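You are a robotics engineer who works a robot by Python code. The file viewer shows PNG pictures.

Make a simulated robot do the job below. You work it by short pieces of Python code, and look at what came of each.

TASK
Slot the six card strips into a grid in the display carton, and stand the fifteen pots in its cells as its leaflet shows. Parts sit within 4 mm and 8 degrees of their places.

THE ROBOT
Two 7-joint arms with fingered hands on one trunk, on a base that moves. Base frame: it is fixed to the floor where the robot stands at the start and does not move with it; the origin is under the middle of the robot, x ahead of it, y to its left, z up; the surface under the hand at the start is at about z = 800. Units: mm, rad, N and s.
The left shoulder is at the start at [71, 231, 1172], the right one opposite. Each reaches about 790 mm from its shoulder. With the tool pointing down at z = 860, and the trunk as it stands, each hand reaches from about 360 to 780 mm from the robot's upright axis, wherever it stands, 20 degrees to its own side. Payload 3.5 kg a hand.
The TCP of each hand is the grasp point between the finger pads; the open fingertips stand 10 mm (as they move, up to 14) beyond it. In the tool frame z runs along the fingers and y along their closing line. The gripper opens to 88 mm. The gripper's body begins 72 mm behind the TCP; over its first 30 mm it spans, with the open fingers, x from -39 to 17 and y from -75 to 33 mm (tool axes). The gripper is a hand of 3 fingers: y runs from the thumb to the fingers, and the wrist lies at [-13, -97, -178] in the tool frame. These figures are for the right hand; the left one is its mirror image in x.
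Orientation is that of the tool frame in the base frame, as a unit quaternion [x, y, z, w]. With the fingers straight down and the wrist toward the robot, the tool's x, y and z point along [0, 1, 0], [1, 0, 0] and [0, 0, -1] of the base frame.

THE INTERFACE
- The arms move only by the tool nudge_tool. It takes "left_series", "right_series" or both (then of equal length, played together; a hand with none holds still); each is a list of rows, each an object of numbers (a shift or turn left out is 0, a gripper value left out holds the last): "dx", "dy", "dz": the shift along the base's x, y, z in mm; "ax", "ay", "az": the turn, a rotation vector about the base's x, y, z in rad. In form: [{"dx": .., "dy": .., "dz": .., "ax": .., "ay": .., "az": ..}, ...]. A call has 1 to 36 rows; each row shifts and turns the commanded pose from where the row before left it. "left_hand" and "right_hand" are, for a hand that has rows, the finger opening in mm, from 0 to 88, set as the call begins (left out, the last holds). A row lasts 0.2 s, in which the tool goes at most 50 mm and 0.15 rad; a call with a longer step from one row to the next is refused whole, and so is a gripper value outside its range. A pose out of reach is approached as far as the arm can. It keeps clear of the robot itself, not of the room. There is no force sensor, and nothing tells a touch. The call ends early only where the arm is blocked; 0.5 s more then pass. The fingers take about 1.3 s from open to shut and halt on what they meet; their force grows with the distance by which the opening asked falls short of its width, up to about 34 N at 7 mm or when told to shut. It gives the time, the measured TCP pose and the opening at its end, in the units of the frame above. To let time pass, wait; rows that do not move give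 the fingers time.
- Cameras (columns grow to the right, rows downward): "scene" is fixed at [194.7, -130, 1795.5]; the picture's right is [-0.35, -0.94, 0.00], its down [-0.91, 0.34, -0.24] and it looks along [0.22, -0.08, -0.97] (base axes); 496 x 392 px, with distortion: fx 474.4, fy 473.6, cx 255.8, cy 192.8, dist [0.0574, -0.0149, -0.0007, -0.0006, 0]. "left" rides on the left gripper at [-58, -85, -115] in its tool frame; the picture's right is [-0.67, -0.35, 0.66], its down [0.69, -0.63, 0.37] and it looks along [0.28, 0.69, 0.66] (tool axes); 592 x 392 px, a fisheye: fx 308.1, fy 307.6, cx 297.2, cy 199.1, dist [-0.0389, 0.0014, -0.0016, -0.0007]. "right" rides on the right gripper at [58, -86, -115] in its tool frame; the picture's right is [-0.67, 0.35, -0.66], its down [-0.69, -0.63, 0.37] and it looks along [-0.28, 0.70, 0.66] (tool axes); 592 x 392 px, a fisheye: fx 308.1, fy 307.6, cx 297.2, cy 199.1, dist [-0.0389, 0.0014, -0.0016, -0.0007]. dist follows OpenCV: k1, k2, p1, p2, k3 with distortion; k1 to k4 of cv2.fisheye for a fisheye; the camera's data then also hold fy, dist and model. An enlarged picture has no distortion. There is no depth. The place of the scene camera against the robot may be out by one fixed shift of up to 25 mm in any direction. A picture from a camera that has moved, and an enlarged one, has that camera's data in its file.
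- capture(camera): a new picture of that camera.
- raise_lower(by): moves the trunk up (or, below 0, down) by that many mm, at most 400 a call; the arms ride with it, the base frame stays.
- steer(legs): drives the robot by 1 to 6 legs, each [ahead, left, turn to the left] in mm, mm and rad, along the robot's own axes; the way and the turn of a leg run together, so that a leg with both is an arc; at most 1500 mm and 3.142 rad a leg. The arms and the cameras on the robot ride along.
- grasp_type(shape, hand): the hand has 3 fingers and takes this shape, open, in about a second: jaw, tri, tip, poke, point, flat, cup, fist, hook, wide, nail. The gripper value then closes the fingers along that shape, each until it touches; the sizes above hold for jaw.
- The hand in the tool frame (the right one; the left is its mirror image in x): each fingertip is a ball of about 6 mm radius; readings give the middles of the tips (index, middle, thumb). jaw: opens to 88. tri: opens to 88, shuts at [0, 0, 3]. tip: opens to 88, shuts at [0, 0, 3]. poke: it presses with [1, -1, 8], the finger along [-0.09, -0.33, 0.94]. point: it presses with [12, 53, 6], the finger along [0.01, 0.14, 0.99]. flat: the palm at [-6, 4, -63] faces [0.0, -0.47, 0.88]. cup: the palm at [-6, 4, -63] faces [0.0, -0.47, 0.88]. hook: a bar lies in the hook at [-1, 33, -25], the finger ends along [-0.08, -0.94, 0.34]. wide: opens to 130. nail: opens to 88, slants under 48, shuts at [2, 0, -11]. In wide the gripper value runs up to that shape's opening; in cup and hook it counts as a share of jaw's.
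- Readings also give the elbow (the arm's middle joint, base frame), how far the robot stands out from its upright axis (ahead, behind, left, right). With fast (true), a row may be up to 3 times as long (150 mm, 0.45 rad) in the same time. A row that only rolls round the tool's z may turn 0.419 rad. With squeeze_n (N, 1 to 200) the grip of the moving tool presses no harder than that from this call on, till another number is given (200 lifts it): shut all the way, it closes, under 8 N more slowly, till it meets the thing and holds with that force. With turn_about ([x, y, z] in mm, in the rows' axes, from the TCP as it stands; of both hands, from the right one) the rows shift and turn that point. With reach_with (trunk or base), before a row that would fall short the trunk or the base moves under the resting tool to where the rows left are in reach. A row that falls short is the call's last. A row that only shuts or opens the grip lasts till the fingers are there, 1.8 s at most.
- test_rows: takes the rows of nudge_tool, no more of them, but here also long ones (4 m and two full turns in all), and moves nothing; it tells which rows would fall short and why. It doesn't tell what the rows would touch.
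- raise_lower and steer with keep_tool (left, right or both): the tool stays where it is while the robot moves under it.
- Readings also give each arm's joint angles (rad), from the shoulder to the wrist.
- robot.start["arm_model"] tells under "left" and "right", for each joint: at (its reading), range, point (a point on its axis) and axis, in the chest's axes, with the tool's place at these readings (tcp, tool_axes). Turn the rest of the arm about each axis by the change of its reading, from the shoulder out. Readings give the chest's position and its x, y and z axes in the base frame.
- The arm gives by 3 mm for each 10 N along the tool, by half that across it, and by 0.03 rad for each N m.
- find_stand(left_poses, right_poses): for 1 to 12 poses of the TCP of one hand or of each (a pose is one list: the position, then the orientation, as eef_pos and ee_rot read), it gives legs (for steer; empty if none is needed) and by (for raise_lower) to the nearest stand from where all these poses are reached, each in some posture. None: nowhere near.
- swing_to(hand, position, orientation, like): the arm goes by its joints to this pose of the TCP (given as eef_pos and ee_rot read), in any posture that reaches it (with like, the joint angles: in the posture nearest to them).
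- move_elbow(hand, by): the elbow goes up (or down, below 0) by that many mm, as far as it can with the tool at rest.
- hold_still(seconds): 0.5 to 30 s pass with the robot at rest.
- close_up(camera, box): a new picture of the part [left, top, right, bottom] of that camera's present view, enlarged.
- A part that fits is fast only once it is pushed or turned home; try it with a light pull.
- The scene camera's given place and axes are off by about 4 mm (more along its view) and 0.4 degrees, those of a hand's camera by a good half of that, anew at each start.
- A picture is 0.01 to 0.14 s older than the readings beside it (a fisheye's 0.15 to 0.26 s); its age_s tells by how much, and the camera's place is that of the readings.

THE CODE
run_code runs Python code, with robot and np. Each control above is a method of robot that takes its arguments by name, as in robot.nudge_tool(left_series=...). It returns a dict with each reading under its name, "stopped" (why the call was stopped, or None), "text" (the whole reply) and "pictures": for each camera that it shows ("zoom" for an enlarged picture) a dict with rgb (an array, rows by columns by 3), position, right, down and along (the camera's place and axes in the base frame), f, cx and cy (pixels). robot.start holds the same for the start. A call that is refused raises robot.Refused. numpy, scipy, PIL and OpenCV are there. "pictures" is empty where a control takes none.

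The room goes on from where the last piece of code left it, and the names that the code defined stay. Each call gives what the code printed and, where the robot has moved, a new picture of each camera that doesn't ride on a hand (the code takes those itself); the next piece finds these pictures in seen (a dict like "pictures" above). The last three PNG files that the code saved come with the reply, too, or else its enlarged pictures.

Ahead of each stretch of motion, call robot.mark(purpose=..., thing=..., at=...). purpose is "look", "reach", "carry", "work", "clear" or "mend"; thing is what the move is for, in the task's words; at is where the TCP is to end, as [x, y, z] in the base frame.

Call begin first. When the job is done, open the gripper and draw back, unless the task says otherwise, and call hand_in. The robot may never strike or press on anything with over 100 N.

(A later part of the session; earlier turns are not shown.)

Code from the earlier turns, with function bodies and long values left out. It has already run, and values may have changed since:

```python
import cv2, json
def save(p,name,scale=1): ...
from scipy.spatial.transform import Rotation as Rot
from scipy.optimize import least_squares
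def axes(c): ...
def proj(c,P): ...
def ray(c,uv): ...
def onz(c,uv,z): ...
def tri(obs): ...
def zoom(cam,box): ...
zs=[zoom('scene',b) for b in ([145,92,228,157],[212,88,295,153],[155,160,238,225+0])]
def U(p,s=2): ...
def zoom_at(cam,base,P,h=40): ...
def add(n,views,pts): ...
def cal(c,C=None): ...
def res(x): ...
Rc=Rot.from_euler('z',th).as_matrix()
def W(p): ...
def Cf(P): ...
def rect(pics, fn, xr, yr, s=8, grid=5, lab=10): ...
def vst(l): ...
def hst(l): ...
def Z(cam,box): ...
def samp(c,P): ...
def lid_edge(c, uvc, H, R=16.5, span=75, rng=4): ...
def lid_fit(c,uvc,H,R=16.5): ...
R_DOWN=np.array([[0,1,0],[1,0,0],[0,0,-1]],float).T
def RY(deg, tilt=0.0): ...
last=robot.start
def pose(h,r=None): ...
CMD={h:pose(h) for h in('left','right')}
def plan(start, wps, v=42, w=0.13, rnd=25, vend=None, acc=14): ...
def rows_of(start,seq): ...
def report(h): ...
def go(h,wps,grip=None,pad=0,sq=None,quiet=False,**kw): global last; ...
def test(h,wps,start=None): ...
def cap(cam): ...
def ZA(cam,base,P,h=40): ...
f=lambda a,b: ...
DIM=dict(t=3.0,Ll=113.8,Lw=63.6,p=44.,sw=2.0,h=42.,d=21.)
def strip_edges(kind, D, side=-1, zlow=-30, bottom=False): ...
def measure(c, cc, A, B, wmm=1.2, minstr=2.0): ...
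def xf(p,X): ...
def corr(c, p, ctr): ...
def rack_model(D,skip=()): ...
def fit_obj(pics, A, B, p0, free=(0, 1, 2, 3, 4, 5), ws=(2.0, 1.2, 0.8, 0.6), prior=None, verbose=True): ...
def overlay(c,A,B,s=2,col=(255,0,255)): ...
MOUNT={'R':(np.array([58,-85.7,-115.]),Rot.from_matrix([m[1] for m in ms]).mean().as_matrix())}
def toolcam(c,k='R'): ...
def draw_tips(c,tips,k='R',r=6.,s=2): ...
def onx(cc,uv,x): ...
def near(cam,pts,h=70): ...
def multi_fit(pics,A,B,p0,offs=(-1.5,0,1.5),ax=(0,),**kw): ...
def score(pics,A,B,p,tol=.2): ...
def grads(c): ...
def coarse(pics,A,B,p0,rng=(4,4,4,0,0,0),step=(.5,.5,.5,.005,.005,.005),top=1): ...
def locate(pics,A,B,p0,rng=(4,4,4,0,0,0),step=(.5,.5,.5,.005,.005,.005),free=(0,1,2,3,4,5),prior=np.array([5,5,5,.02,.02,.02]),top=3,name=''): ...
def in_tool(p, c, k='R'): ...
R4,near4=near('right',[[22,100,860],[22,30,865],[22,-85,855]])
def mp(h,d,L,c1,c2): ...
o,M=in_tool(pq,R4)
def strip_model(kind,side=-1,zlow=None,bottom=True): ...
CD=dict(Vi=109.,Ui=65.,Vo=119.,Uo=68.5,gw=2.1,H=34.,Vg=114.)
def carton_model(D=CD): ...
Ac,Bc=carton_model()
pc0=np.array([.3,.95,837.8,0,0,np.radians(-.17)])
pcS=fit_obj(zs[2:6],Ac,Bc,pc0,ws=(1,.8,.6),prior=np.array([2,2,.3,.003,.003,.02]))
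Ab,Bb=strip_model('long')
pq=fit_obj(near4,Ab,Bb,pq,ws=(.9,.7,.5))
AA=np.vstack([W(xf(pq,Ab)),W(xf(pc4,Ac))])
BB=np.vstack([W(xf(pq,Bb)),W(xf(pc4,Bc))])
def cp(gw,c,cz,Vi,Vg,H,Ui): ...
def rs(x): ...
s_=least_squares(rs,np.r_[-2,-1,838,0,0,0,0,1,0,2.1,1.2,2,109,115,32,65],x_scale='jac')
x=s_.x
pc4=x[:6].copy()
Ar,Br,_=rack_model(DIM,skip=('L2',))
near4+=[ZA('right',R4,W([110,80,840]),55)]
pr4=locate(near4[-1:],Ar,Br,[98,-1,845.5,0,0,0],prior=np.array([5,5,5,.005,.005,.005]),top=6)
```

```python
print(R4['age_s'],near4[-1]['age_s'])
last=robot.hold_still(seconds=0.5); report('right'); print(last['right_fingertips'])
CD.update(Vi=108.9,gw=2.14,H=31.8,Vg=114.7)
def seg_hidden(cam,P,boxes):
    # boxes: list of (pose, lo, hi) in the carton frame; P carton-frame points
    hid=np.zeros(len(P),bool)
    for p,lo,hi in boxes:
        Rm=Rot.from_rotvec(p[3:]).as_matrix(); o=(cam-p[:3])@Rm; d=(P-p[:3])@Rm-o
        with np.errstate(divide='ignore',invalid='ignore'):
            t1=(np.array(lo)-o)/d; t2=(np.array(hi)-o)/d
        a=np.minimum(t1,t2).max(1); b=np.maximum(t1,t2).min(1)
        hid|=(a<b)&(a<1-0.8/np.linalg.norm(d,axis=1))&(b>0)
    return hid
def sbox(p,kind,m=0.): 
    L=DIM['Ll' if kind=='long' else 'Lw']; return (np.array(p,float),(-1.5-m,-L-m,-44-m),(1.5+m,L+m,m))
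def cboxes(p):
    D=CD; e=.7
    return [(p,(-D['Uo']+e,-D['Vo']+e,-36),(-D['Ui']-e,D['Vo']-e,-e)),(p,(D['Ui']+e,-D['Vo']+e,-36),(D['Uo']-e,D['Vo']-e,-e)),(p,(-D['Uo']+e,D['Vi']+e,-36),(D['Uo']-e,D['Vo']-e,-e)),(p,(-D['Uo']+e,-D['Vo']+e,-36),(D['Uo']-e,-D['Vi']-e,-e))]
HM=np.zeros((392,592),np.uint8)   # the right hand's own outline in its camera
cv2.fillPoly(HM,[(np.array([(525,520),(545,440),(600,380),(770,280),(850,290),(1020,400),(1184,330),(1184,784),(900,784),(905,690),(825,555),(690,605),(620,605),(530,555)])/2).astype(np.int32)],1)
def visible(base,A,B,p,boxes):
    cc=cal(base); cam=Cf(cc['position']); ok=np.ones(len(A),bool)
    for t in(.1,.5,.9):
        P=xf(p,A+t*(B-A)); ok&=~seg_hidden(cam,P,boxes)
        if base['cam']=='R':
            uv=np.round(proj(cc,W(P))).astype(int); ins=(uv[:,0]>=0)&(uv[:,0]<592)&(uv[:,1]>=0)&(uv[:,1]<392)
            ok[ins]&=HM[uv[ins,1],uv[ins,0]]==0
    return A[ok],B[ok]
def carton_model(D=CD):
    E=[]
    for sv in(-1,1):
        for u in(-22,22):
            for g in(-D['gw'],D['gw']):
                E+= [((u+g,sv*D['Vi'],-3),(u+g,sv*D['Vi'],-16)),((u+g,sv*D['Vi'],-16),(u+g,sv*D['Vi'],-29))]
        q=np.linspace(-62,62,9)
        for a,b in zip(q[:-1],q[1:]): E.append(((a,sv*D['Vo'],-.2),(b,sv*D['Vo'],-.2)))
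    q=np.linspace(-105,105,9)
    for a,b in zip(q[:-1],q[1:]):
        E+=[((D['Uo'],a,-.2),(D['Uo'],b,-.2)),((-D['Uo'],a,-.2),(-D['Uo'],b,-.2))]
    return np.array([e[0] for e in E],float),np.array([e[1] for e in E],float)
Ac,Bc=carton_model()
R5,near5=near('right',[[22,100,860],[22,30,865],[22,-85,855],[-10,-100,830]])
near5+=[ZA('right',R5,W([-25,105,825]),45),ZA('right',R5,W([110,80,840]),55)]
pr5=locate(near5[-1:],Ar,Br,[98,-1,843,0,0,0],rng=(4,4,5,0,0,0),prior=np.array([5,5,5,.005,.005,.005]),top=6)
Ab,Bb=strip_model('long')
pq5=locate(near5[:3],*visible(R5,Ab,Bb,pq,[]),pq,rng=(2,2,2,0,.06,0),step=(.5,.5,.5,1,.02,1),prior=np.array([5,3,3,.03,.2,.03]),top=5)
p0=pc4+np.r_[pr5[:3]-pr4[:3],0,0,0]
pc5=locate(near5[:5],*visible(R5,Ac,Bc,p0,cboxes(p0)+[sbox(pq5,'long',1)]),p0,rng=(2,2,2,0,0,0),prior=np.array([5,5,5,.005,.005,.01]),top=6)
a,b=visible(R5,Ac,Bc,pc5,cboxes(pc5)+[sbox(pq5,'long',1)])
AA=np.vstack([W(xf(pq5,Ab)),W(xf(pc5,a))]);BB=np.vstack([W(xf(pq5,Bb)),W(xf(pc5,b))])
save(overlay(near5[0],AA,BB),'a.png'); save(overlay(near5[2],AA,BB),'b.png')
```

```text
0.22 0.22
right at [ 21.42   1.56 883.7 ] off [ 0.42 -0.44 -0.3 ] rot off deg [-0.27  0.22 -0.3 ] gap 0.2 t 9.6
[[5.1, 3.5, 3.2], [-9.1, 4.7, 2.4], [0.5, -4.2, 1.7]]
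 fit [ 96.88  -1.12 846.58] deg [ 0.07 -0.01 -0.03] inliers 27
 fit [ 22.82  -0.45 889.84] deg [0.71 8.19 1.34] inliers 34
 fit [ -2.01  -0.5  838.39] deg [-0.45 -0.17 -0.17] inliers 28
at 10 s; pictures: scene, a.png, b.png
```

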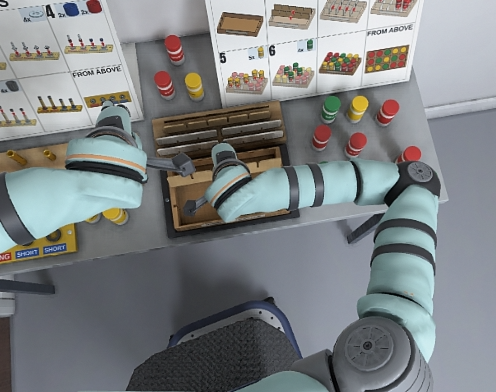

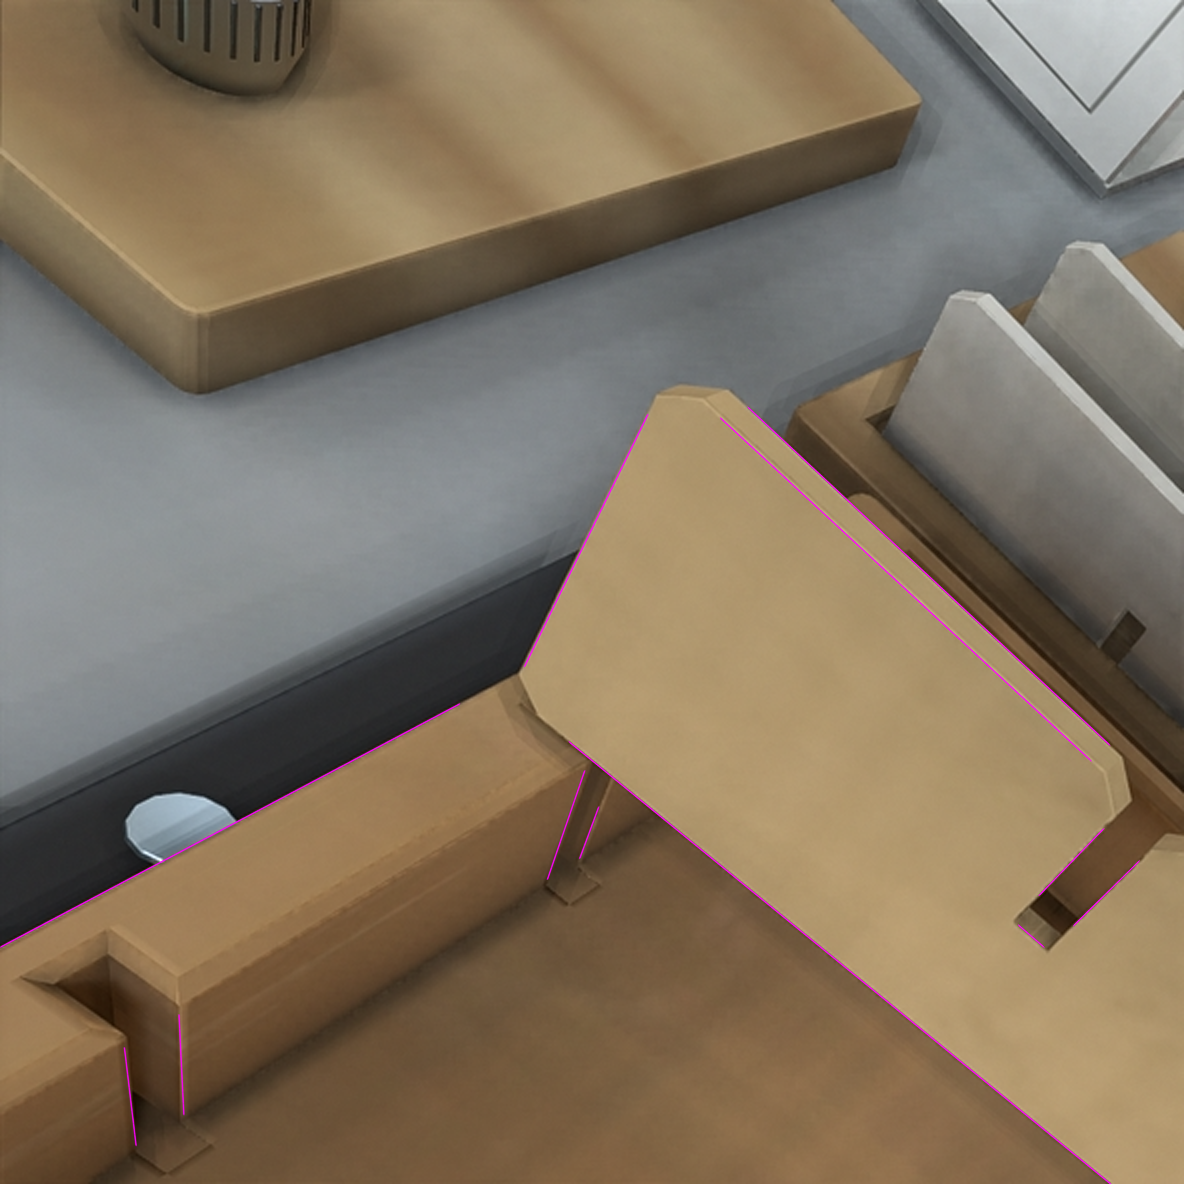

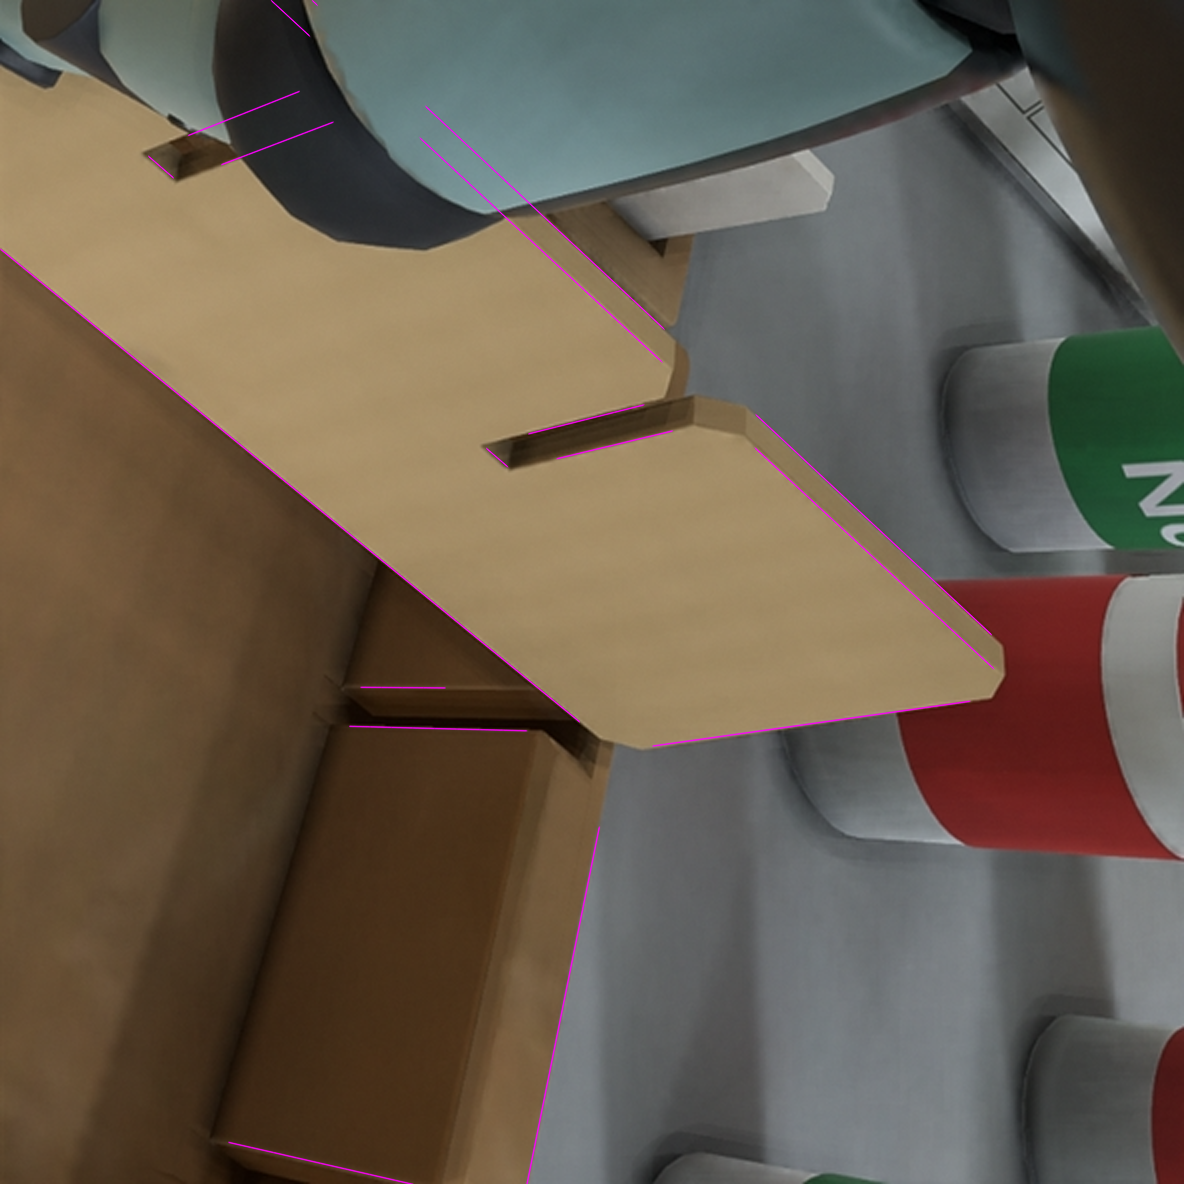

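```python
def RV(p): return Rot.from_rotvec(p[3:])
RC=Rot.from_matrix(Rc)
def moved(h,ps,pt_pos,pt_rot,tcp):
    # command that takes the held thing from seen pose ps to the seen pose (pt_pos,pt_rot); tcp = seen TCP (carton frame)
    dR=pt_rot*RV(ps).inv(); new=pt_pos+dR.apply(tcp-ps[:3])
    return CMD[h][0]+Rc@(new-tcp), RC*dR*RC.inv()*CMD[h][1]
def seen_tcp(c,k='R'):
    cc=cal(c); Rt=axes(cc).T@MOUNT[k][1]; return Cf(cc['position']-Rt@MOUNT[k][0])
def rel(ps,pc):
    o=RV(pc).inv().apply(ps[:3]-pc[:3]); r=RV(pc).inv()*RV(ps); return o,r
pc5[3]=np.radians(-.2)
tp=xf(pc5,np.array([[22,0,46.]]))[0]
P_,R_=moved('right',pq5,tp,RV(pc5),seen_tcp(R5)); print(Cf(P_),seen_tcp(R5))
go('right',[(P_,R_)],pad=2,w=.08)
def look_long(u,pc_guess,ps_guess,extra=[],rng=(2.5,2.5,2.5,0,.06,0)):
    b,ps_=near('right',[[u,100,860],[u,30,865],[u,-85,855],[u-30,-100,830]]); ps_+=[ZA('right',b,W([u-20,105,825]),45)]
    Ab,Bb=strip_model('long')
    ps=locate(ps_[:3],*visible(b,Ab,Bb,ps_guess,cboxes(pc_guess)),ps_guess,rng=rng,step=(.5,.5,.5,.01,.02,.01),prior=np.array([5,3,3,.03,.2,.03]),top=5,name='strip')
    bx=[sbox(ps,'long',1)]+extra
    pc=locate(ps_,*visible(b,Ac,Bc,pc_guess,cboxes(pc_guess)+bx),pc_guess,rng=(2.5,2.5,2.5,0,0,0),prior=np.array([5,5,5,.005,.005,.01]),top=6,name='carton')
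    o,r=rel(ps,pc); print('strip against carton',o,np.degrees(r.as_rotvec()),'feet',o+r.apply([0,111,-44]),o+r.apply([0,-111,-44]))
    a,b2=visible(b,Ac,Bc,pc,cboxes(pc)+bx)
    AA=np.vstack([W(xf(ps,Ab)),W(xf(pc,a))]);BB=np.vstack([W(xf(ps,Bb)),W(xf(pc,b2))])
    save(hst([overlay(ps_[0],AA,BB),overlay(ps_[2],AA,BB)]),'a.png',.7)
    return b,ps_,ps,pc
R6,near6,pq6,pc6=look_long(22,pc5,np.r_[tp,pc5[3:]])
```

```text
[ 18.94   2.   878.31] [ 20.54   1.89 884.24]
6 rows right at [ 20.13   2.94 878.4 ] off [1.18 0.94 0.09] rot off deg [-0.12  0.02 -0.31] gap 0.2 t 10.9
strip fit [ 20.5   -2.   884.72] deg [-0.42  0.17 -0.03] inliers 32
carton fit [ -1.82  -2.12 837.99] deg [-0.16 -0.18 -0.1 ] inliers 26
strip against carton [22.47  0.03 46.66] [-0.27  0.35  0.07] feet [ 22.06 110.83   2.15] [  22.34 -111.17    3.18]
at 11 s; pictures: scene, a.png
```

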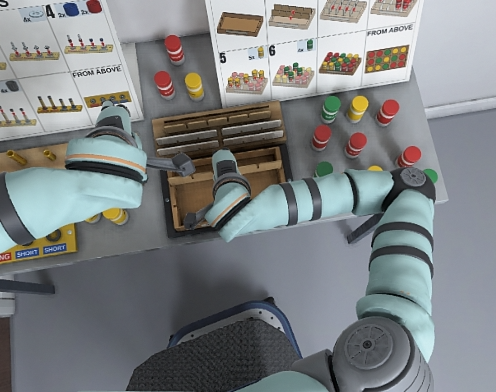

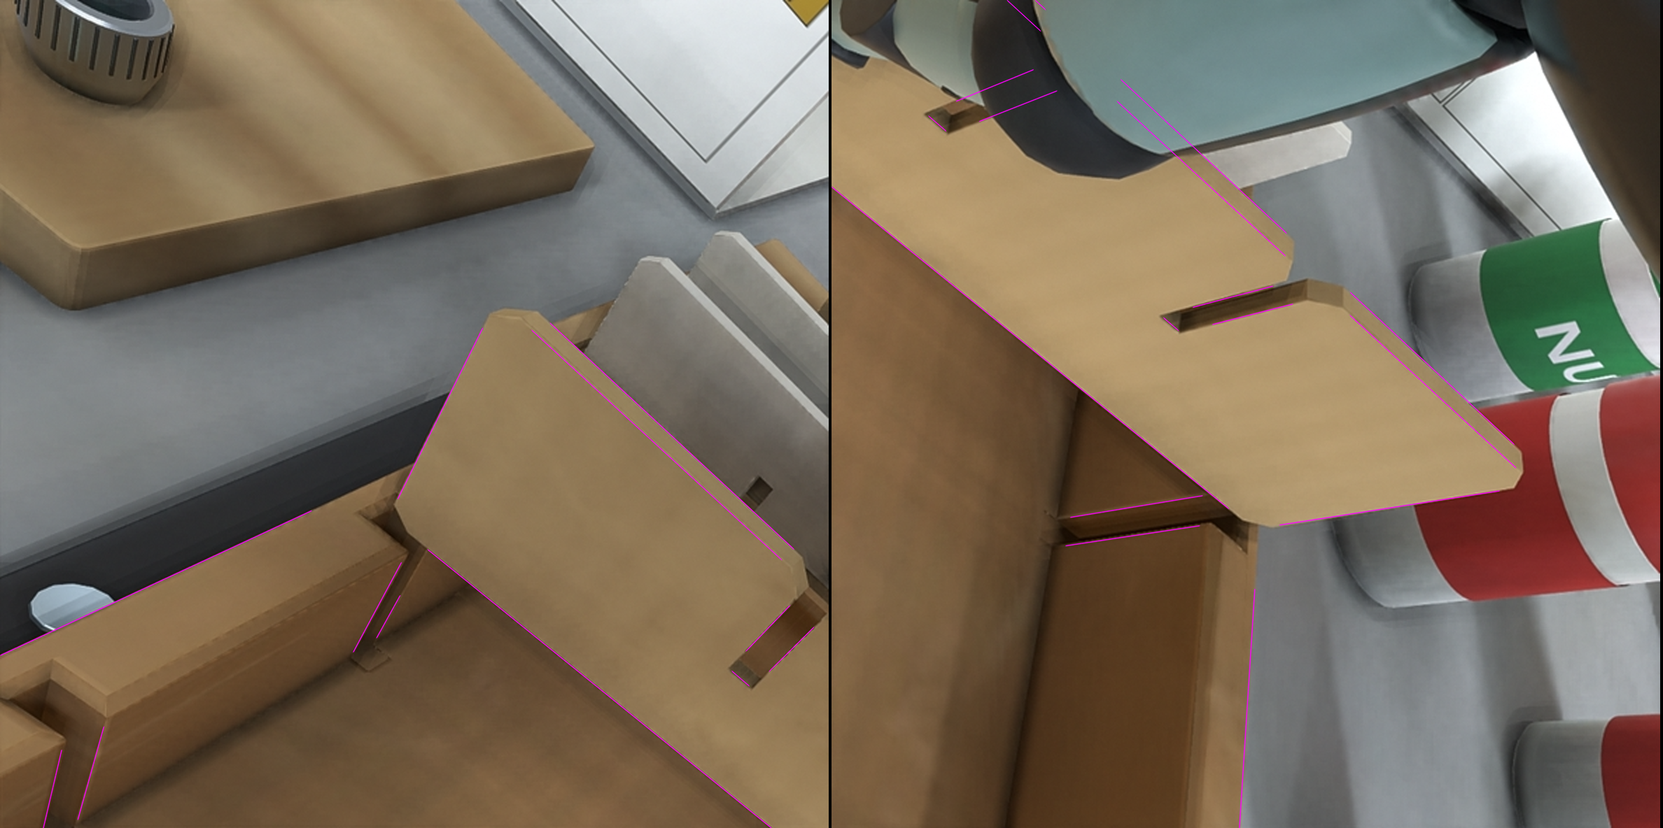

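```python
robot.mark(purpose='work',thing='slide the rear long card strip down its grooves',at=list(CMD['right'][0]-[0,0,35.5]))
tp=xf(pc6,np.array([[22,0,46.66]]))[0]
P_,R_=moved('right',pq6,tp,RV(pc6),seen_tcp(R6))
go('right',[(P_-[0,0,7],R_,4),(P_-[0,0,35.5],R_,9)],pad=2,rnd=0,acc=4)
R7,near7,pq7,pc7=look_long(22,pc6,np.r_[tp-[0,0,34.5],pc6[3:]])
print(last['right_fingertips'])
```

```text
8 rows right at [ 21.28   2.76 845.1 ] off [2.77 0.76 2.29] rot off deg [-0.11 -0.01 -0.21] gap 0.2 t 12.6
strip fit [ 22.34   0.05 849.76] deg [-0.31  1.82 -0.54] inliers 20
carton fit [ -1.22  -0.68 838.47] deg [ 0.32 -0.12 -0.07] inliers 22
strip against carton [23.58  0.82 11.24] [-0.63  1.94 -0.47] feet [ 22.99 111.34 -33.97] [  21.2  -110.64  -31.5 ]
[[5.1, 3.5, 3.2], [-9.1, 4.7, 2.4], [-0.8, -3.9, 1.3]]
at 13 s; pictures: scene, a.png
```

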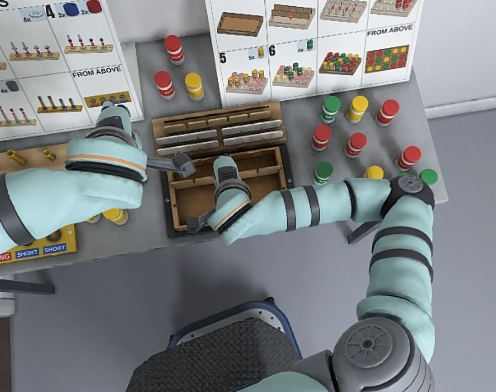

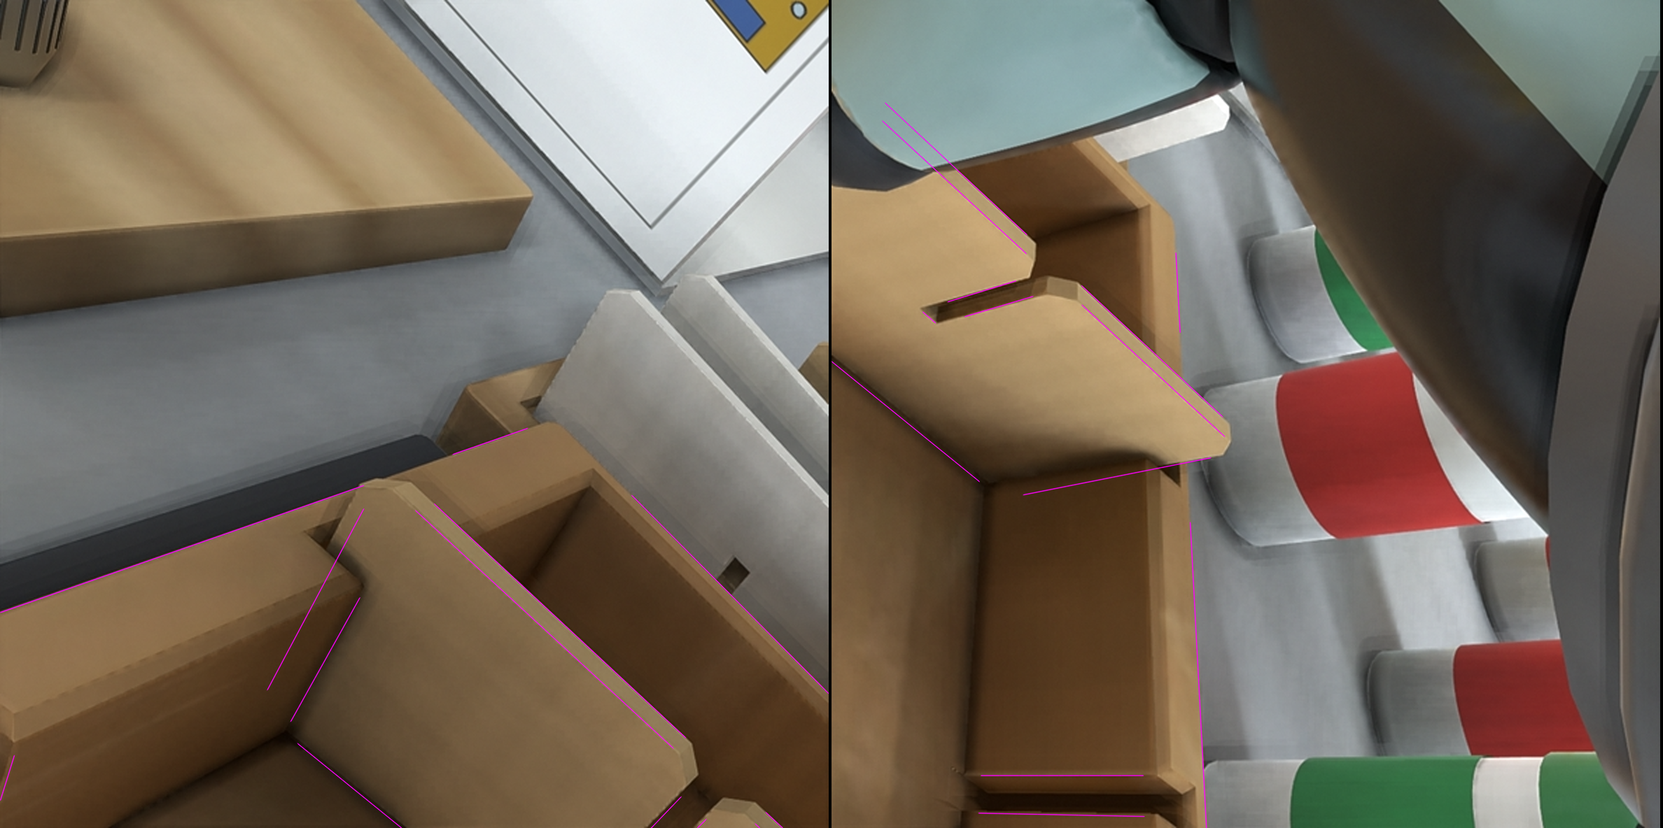

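```python
CMD['right']=(CMD['right'][0],Rot.from_rotvec(Rc@np.radians([-.25,.1,-.3]))*CMD['right'][1])
def go2(h,wps,grip=None,pre=0,pad=0,sq=None,**kw):
    global last
    seq=plan(CMD[h],wps,**kw) if wps else []
    rows=[{'dx':0.}]*pre+rows_of(CMD[h],seq)+[{'dx':0.}]*pad
    a={h+'_series':rows}
    if grip is not None: a[h+'_hand']=grip
    if sq is not None: a['squeeze_n']=sq
    last=robot.nudge_tool(**a)
    if seq: CMD[h]=seq[-1]
    if last['stopped']: print('STOPPED',last['stopped'],last['text'])
    print(len(rows),'rows',end=' '); report(h); return last
robot.mark(purpose='clear',thing='rear long card strip',at=list(CMD['right'][0]+[0,0,30]))
go2('right',[],grip=10,pad=1)
robot.mark(purpose='reach',thing='second long card strip',at=list(W([146,1.2,840.5])))
c=Cf(CMD['right'][0])
go2('right',[(W([c[0]+1,c[1],860]),CMD['right'][1],16),(W([c[0]+4,c[1],882]),CMD['right'][1],30),(W([146,1.2,885]),RY(0),40),(W([146,1.2,862]),RY(0),14),(W([146,1.2,840.5]),RY(0),8)],rnd=14,pad=1,acc=10)
Ar,Br,_=rack_model(DIM,skip=('L2',))
R8,near8=near('right',[[135,85,840],[145,10,840],[135,-70,840]])
Al,Bl=strip_model('long',zlow=-30,bottom=False)
pq=locate(near8,*visible(R8,Al,Bl,np.array([145,-1,846.5,0,0,0]),[]),[145,-1,846.5,0,0,0],rng=(3,3,3,0,0,0),prior=np.array([5,3,3,.01,.05,.02]),top=5)
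o,M=in_tool(pq,R8); print(o,np.degrees(Rot.from_matrix(M@R_DOWN).as_rotvec()))
save(overlay(near8[1],W(xf(pq,Al)),W(xf(pq,Bl))),'a.png')
```

```text
1 rows right at [ 20.26   2.25 843.5 ] off [1.75 0.25 0.69] rot off deg [ 0.06 -0.04  0.08] gap 10.9 t 13.7
12 rows right at [146.66   0.66 841.5 ] off [ 0.66 -0.54  1.  ] rot off deg [-0.07 -0.09 -0.05] gap 10.9 t 16.3
 fit [145.48  -0.4  843.18] deg [ 0.12 -0.07 -0.07] inliers 23
[-2.3  -1.32 -2.56] [0.2  0.21 0.17]
at 16 s; pictures: scene, a.png
```

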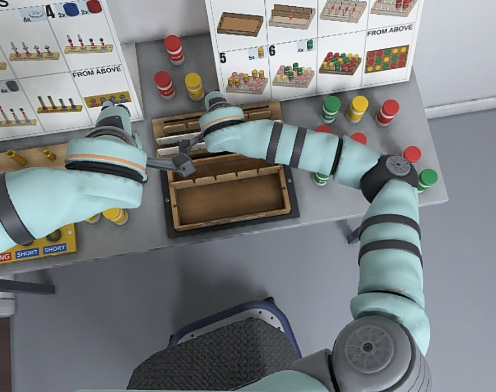

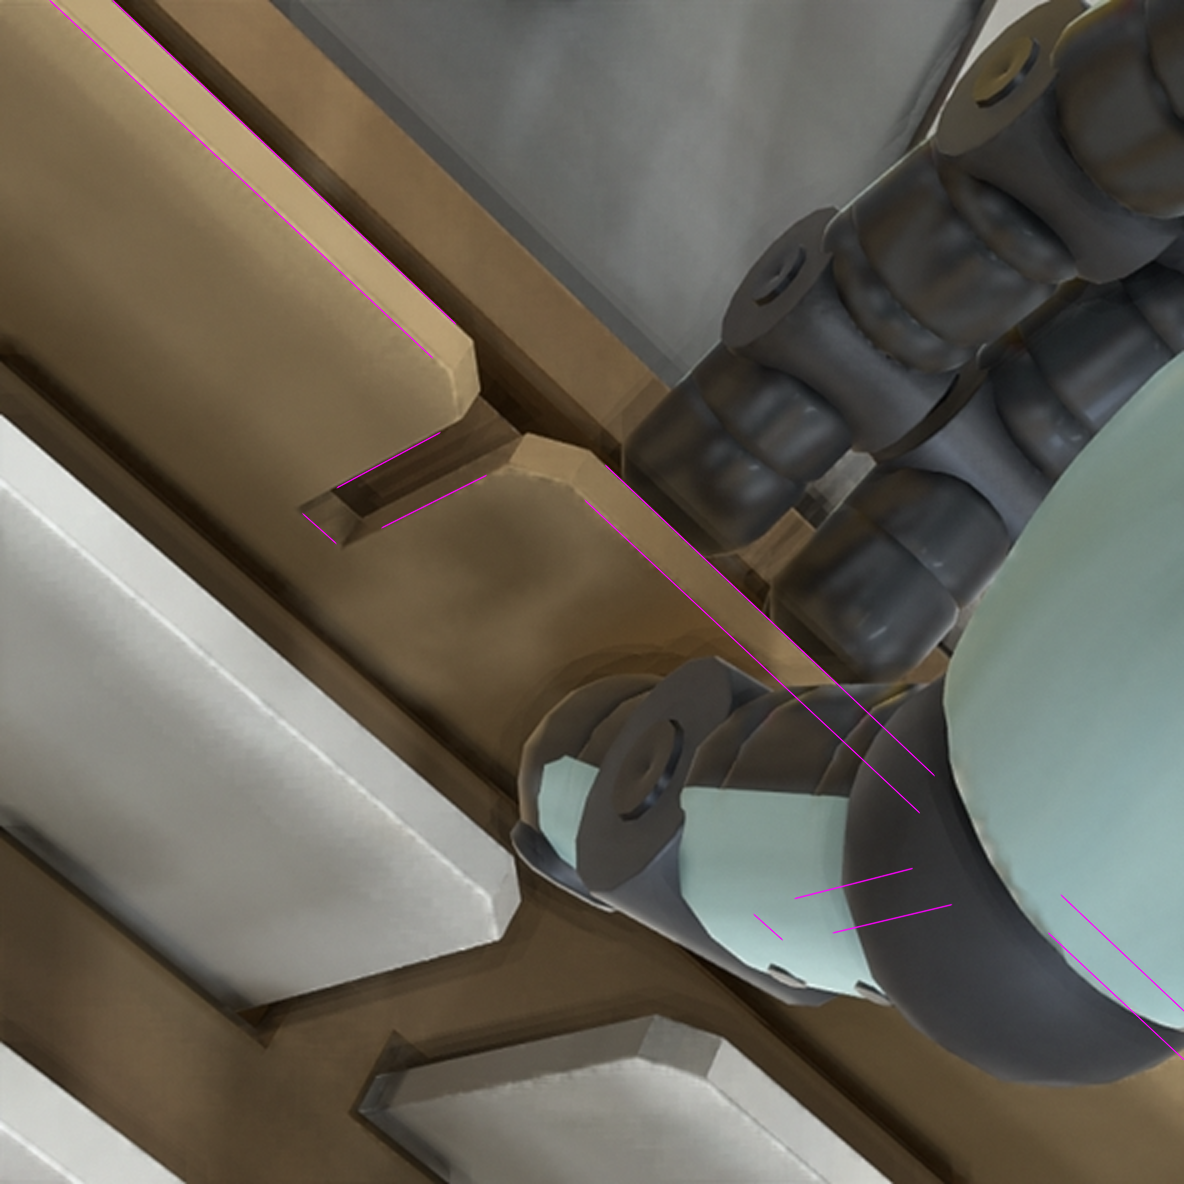

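```python
R_LONG=R_; P_LONG=P_.copy()   # hover command that put the first strip over its grooves
R_LONG=Rot.from_rotvec(Rc@np.radians([-.25,.1,-.3]))*R_LONG
go2('right',[],grip=0,pad=1)
robot.mark(purpose='carry',thing='second long card strip into the front grooves',at=list(P_LONG+Rc@[-44,0,-35]))
c=Cf(P_LONG)+[-44,0,1.5]
go2('right',[(W([145.7,1.2,860]),RY(0),14),(W([145.7,1.2,907]),RY(0),30),(W([c[0],c[1],907]),R_LONG,42),(W(c),R_LONG,15)],rnd=16,pad=3)
rear=np.r_[xf(pc7,np.array([[22,0,12.]]))[0],0,0,0]
R9,near9,pq9,pc9=look_long(-22,pc6,np.r_[pq6[:3]+[-44,1,1.5],pq6[3:]],extra=[sbox(rear,'long',1)],rng=(3,2.5,2.5,0,.1,0))
print(last['right_fingertips'])
```

```text
1 rows right at [146.42   0.82 841.4 ] off [ 0.42 -0.38  0.9 ] rot off deg [-0.07 -0.09 -0.05] gap 0.4 t 17.4
13 rows right at [-24.49   2.3  879.2 ] off [ 1.    0.3  -0.61] rot off deg [ 0.06 -0.04  0.08] gap 0.0 t 20.1
strip fit [-21.49  -0.79 888.66] deg [0.18 2.17 0.44] inliers 14
carton fit [ -2.09   0.53 839.61] deg [ 0.08 -0.37 -0.09] inliers 25
strip against carton [-19.08  -1.29  49.18] [0.1  2.54 0.53] feet [-22.04 109.78   5.44] [ -20.01 -112.21    5.  ]
[[4.6, 5.7, 4.6], [-10.5, 5.4, 2.7], [-0.2, -4.4, 1.4]]
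at 20 s; pictures: scene, a.png
```

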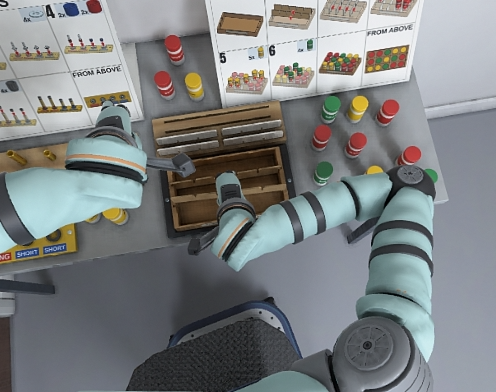

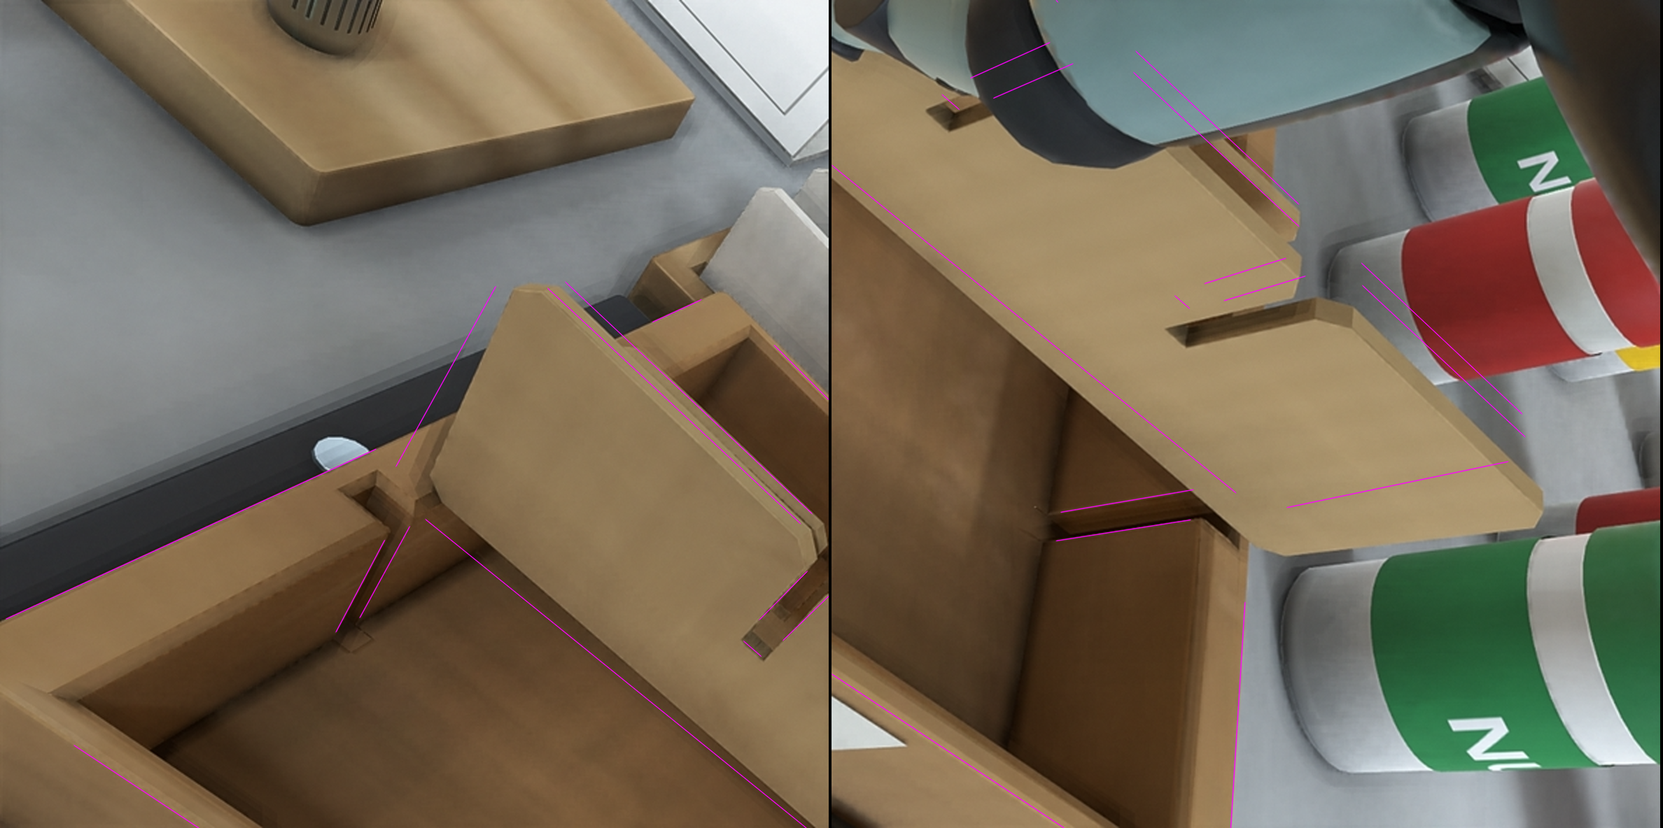

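```python
def locate2(pics,A,B,p0,rng,step,top=12,name='',prior=np.array([5,5,5,.05,.2,.05])):
    c_=coarse(pics,A,B,p0,rng,step,top); best=None
    for q in c_:
        q=coarse(pics,A,B,q,(.8,.8,.8,.006,.02,.006),(.4,.4,.4,.006,.02,.006),1)[0]
        p=fit_obj(pics,A,B,q,ws=(.9,.7,.5),prior=prior,verbose=False); sc=score(pics,A,B,p)
        if best is None or sc>best[0]: best=(sc,p)
    print(name,'fit',best[1][:3],'deg',np.degrees(best[1][3:]),'inliers',best[0]); return best[1]
Ab,Bb=strip_model('long')
g=np.r_[pq6[:3]+[-44,1,1.5],pq6[3:]]
pq9=locate2(near9[:3],*visible(R9,Ab,Bb,g,[]),g,(3,2,2,.02,.09,.07),(.75,1,1,.01,.03,.007))
o,r=rel(pq9,pc9); print('strip against carton',o,np.degrees(r.as_rotvec()),'feet',o+r.apply([0,111,-44]),o+r.apply([0,-111,-44]))
AA=W(xf(pq9,Ab));BB=W(xf(pq9,Bb))
save(hst([overlay(near9[0],AA,BB),overlay(near9[2],AA,BB)]),'a.png',.7)
o,M=in_tool(pq9,R9); print(o,np.degrees(Rot.from_matrix(M@R_DOWN).as_rotvec()))
```

```text
fit [-23.97  -0.37 886.75] deg [-1.45 -2.38 -3.04] inliers 34
strip against carton [-21.57  -0.87  47.29] [-1.54 -2.01 -2.94] feet [-14.32 108.72   0.44] [ -25.8  -112.91    6.22]
[-2.74  2.49 -6.17] [ 6.42 -0.86  1.35]
at 20 s; pictures: a.png
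```

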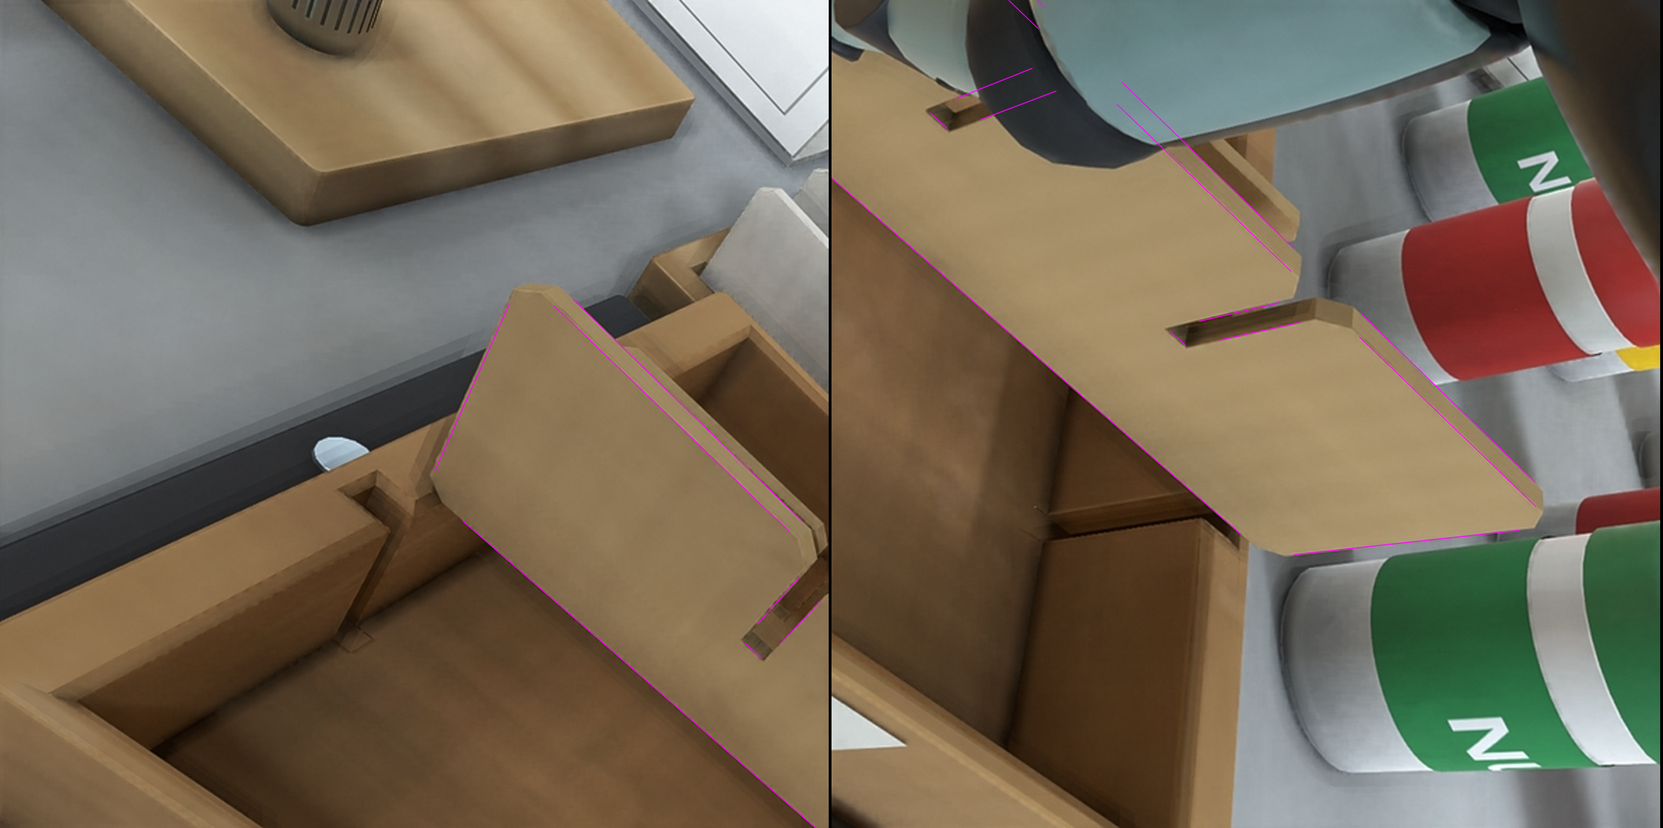

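```python
tp=xf(pc9,np.array([[-22,0,46.8]]))[0]
P_,R_=moved('right',pq9,tp,RV(pc9),seen_tcp(R9))
go2('right',[(P_,R_)],pad=2,w=.06)
R10,near10,pq10,pc10=look_long(-22,pc9,np.r_[tp,pc9[3:]],extra=[sbox(rear,'long',1)])
```

```text
5 rows right at [-25.47   2.62 879.7 ] off [ 0.8  -0.34  0.25] rot off deg [ 0.15 -0.4  -0.06] gap 0.0 t 21.2
strip fit [-23.53   0.43 885.78] deg [ 0.21 -0.62 -0.16] inliers 34
carton fit [ -0.27   0.15 837.5 ] deg [-0.18 -0.46 -0.16] inliers 29
strip against carton [-22.88   0.06  48.46] [ 0.39 -0.16  0.  ] feet [-22.76 111.36   5.22] [ -22.75 -110.64    3.71]
at 21 s; pictures: scene, a.png
```

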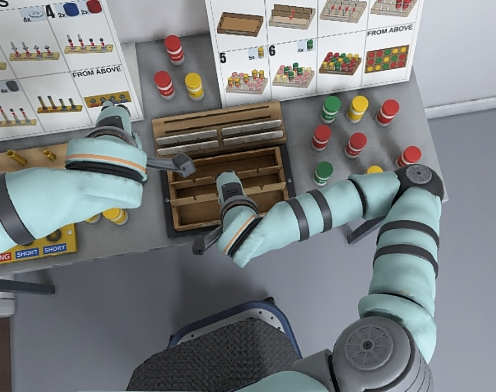

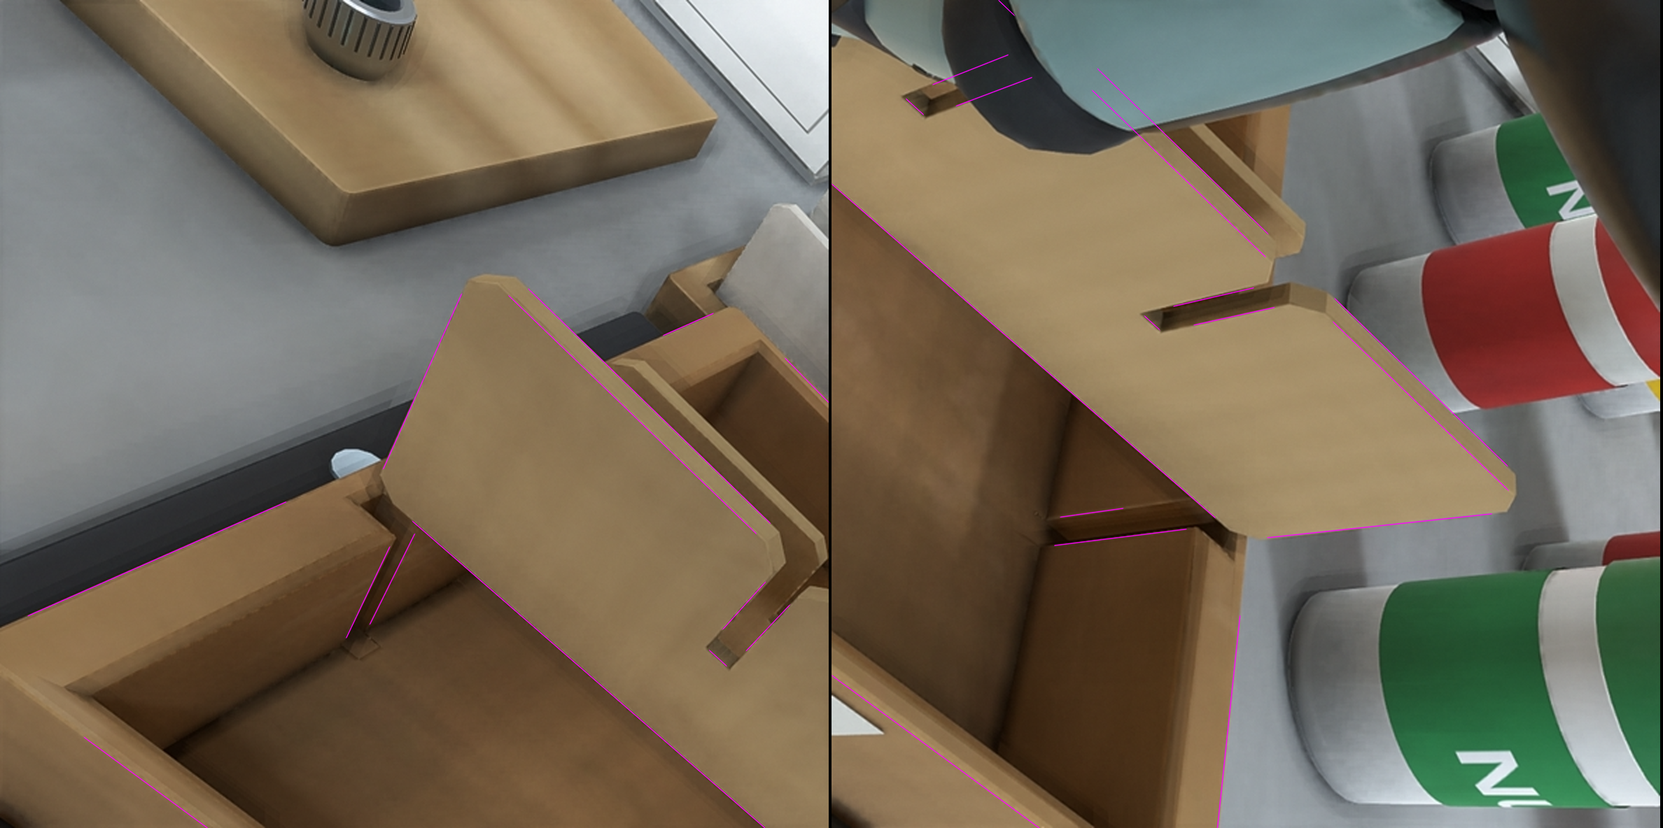

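```python
k=~((Ac[:,0]<-68)&(Bc[:,0]<-68)); Ac2,Bc2=Ac[k],Bc[k]
ex=[ZA('right',R10,W([40,100,835]),50),ZA('right',R10,W([-40,-105,825]),45)]
a,b=visible(R10,Ac2,Bc2,pc10,cboxes(pc10)+[sbox(pq10,'long',1),sbox(rear,'long',1)])
for g in (pc9,pc10,(pc9+pc10)/2):
    p=fit_obj(near10+ex,a,b,g,ws=(1.2,.9,.7,.5),prior=np.array([5,5,5,.01,.01,.01])); o,r=rel(pq10,p); print(score(near10+ex,a,b,p),'feet',o+r.apply([0,111,-44]),o+r.apply([0,-111,-44]))
```

```text
fit [ -1.61   1.08 838.83] deg [ 0.29 -0.27  0.32] n 27 med 0.026
18 feet [-20.51 110.64   2.9 ] [ -22.35 -111.35    3.19]
fit [ -0.19   0.13 837.52] deg [-0.16 -0.42 -0.17] n 35 med 0.028
25 feet [-22.86 111.38   5.16] [ -22.8  -110.62    3.7 ]
fit [ -0.21   0.09 837.55] deg [-0.12 -0.39 -0.15] n 35 med 0.03
25 feet [-22.81 111.43   5.03] [ -22.84 -110.56    3.75]
at 21 s; pictures: 123_zoom.png, 124_zoom.png
```

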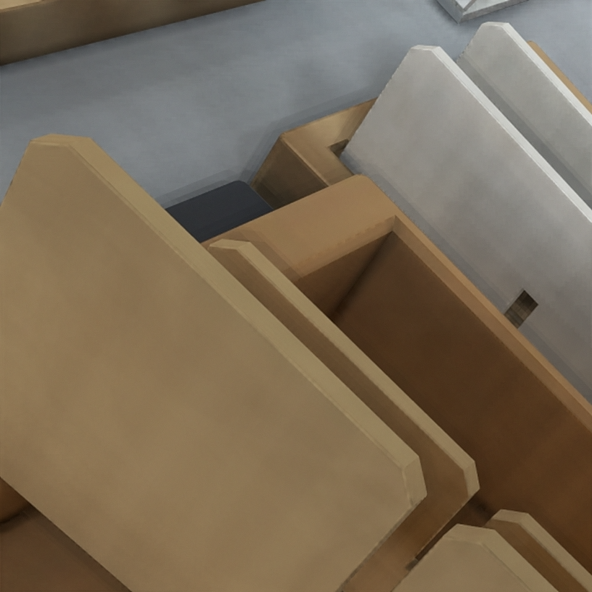

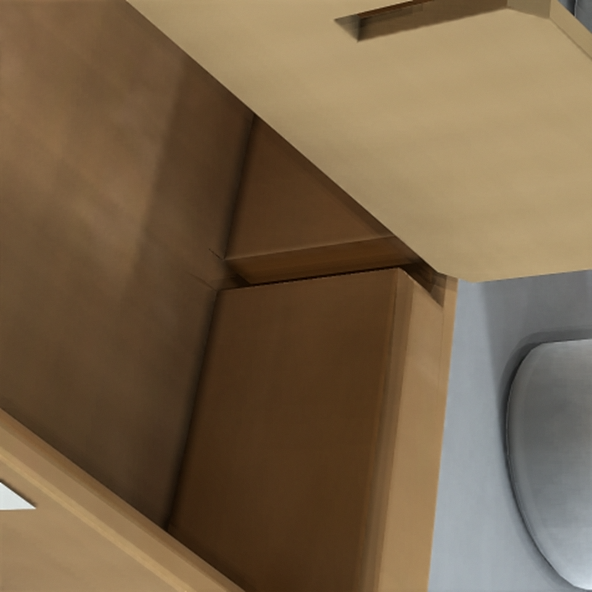

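```python
tp=xf(pc10,np.array([[-22.2,0,46.]]))[0]
P_,R_=moved('right',pq10,tp,RV(pc10),seen_tcp(R10))
robot.mark(purpose='work',thing='slide the second long card strip down its grooves',at=list(P_-[0,0,35]))
go2('right',[(P_,R_,3),(P_-[0,0,7],R_,4),(P_-[0,0,35],R_,9)],pad=2,rnd=0,acc=4)
R11,near11,pq11,pc11=look_long(-22,pc10,np.r_[tp-[0,0,34],pc10[3:]],extra=[sbox(rear,'long',1)])
print(last['right_fingertips'])
```

```text
9 rows right at [-24.08   3.3  843.2 ] off [1.52 0.46 1.22] rot off deg [0.14 0.06 0.01] gap 0.0 t 23.2
strip fit [-23.48  -0.14 851.53] deg [0.25 0.3  0.09] inliers 20
carton fit [  1.98   0.42 839.73] deg [ 0.01 -0.05 -0.15] inliers 18
strip against carton [-25.45  -0.63  11.82] [0.24 0.35 0.24] feet [-26.19 110.56 -31.7 ] [ -25.26 -111.44  -32.65]
[[4.6, 5.7, 4.6], [-10.5, 5.4, 2.7], [-0.4, -3.4, 1.0]]
at 23 s; pictures: scene, a.png
```

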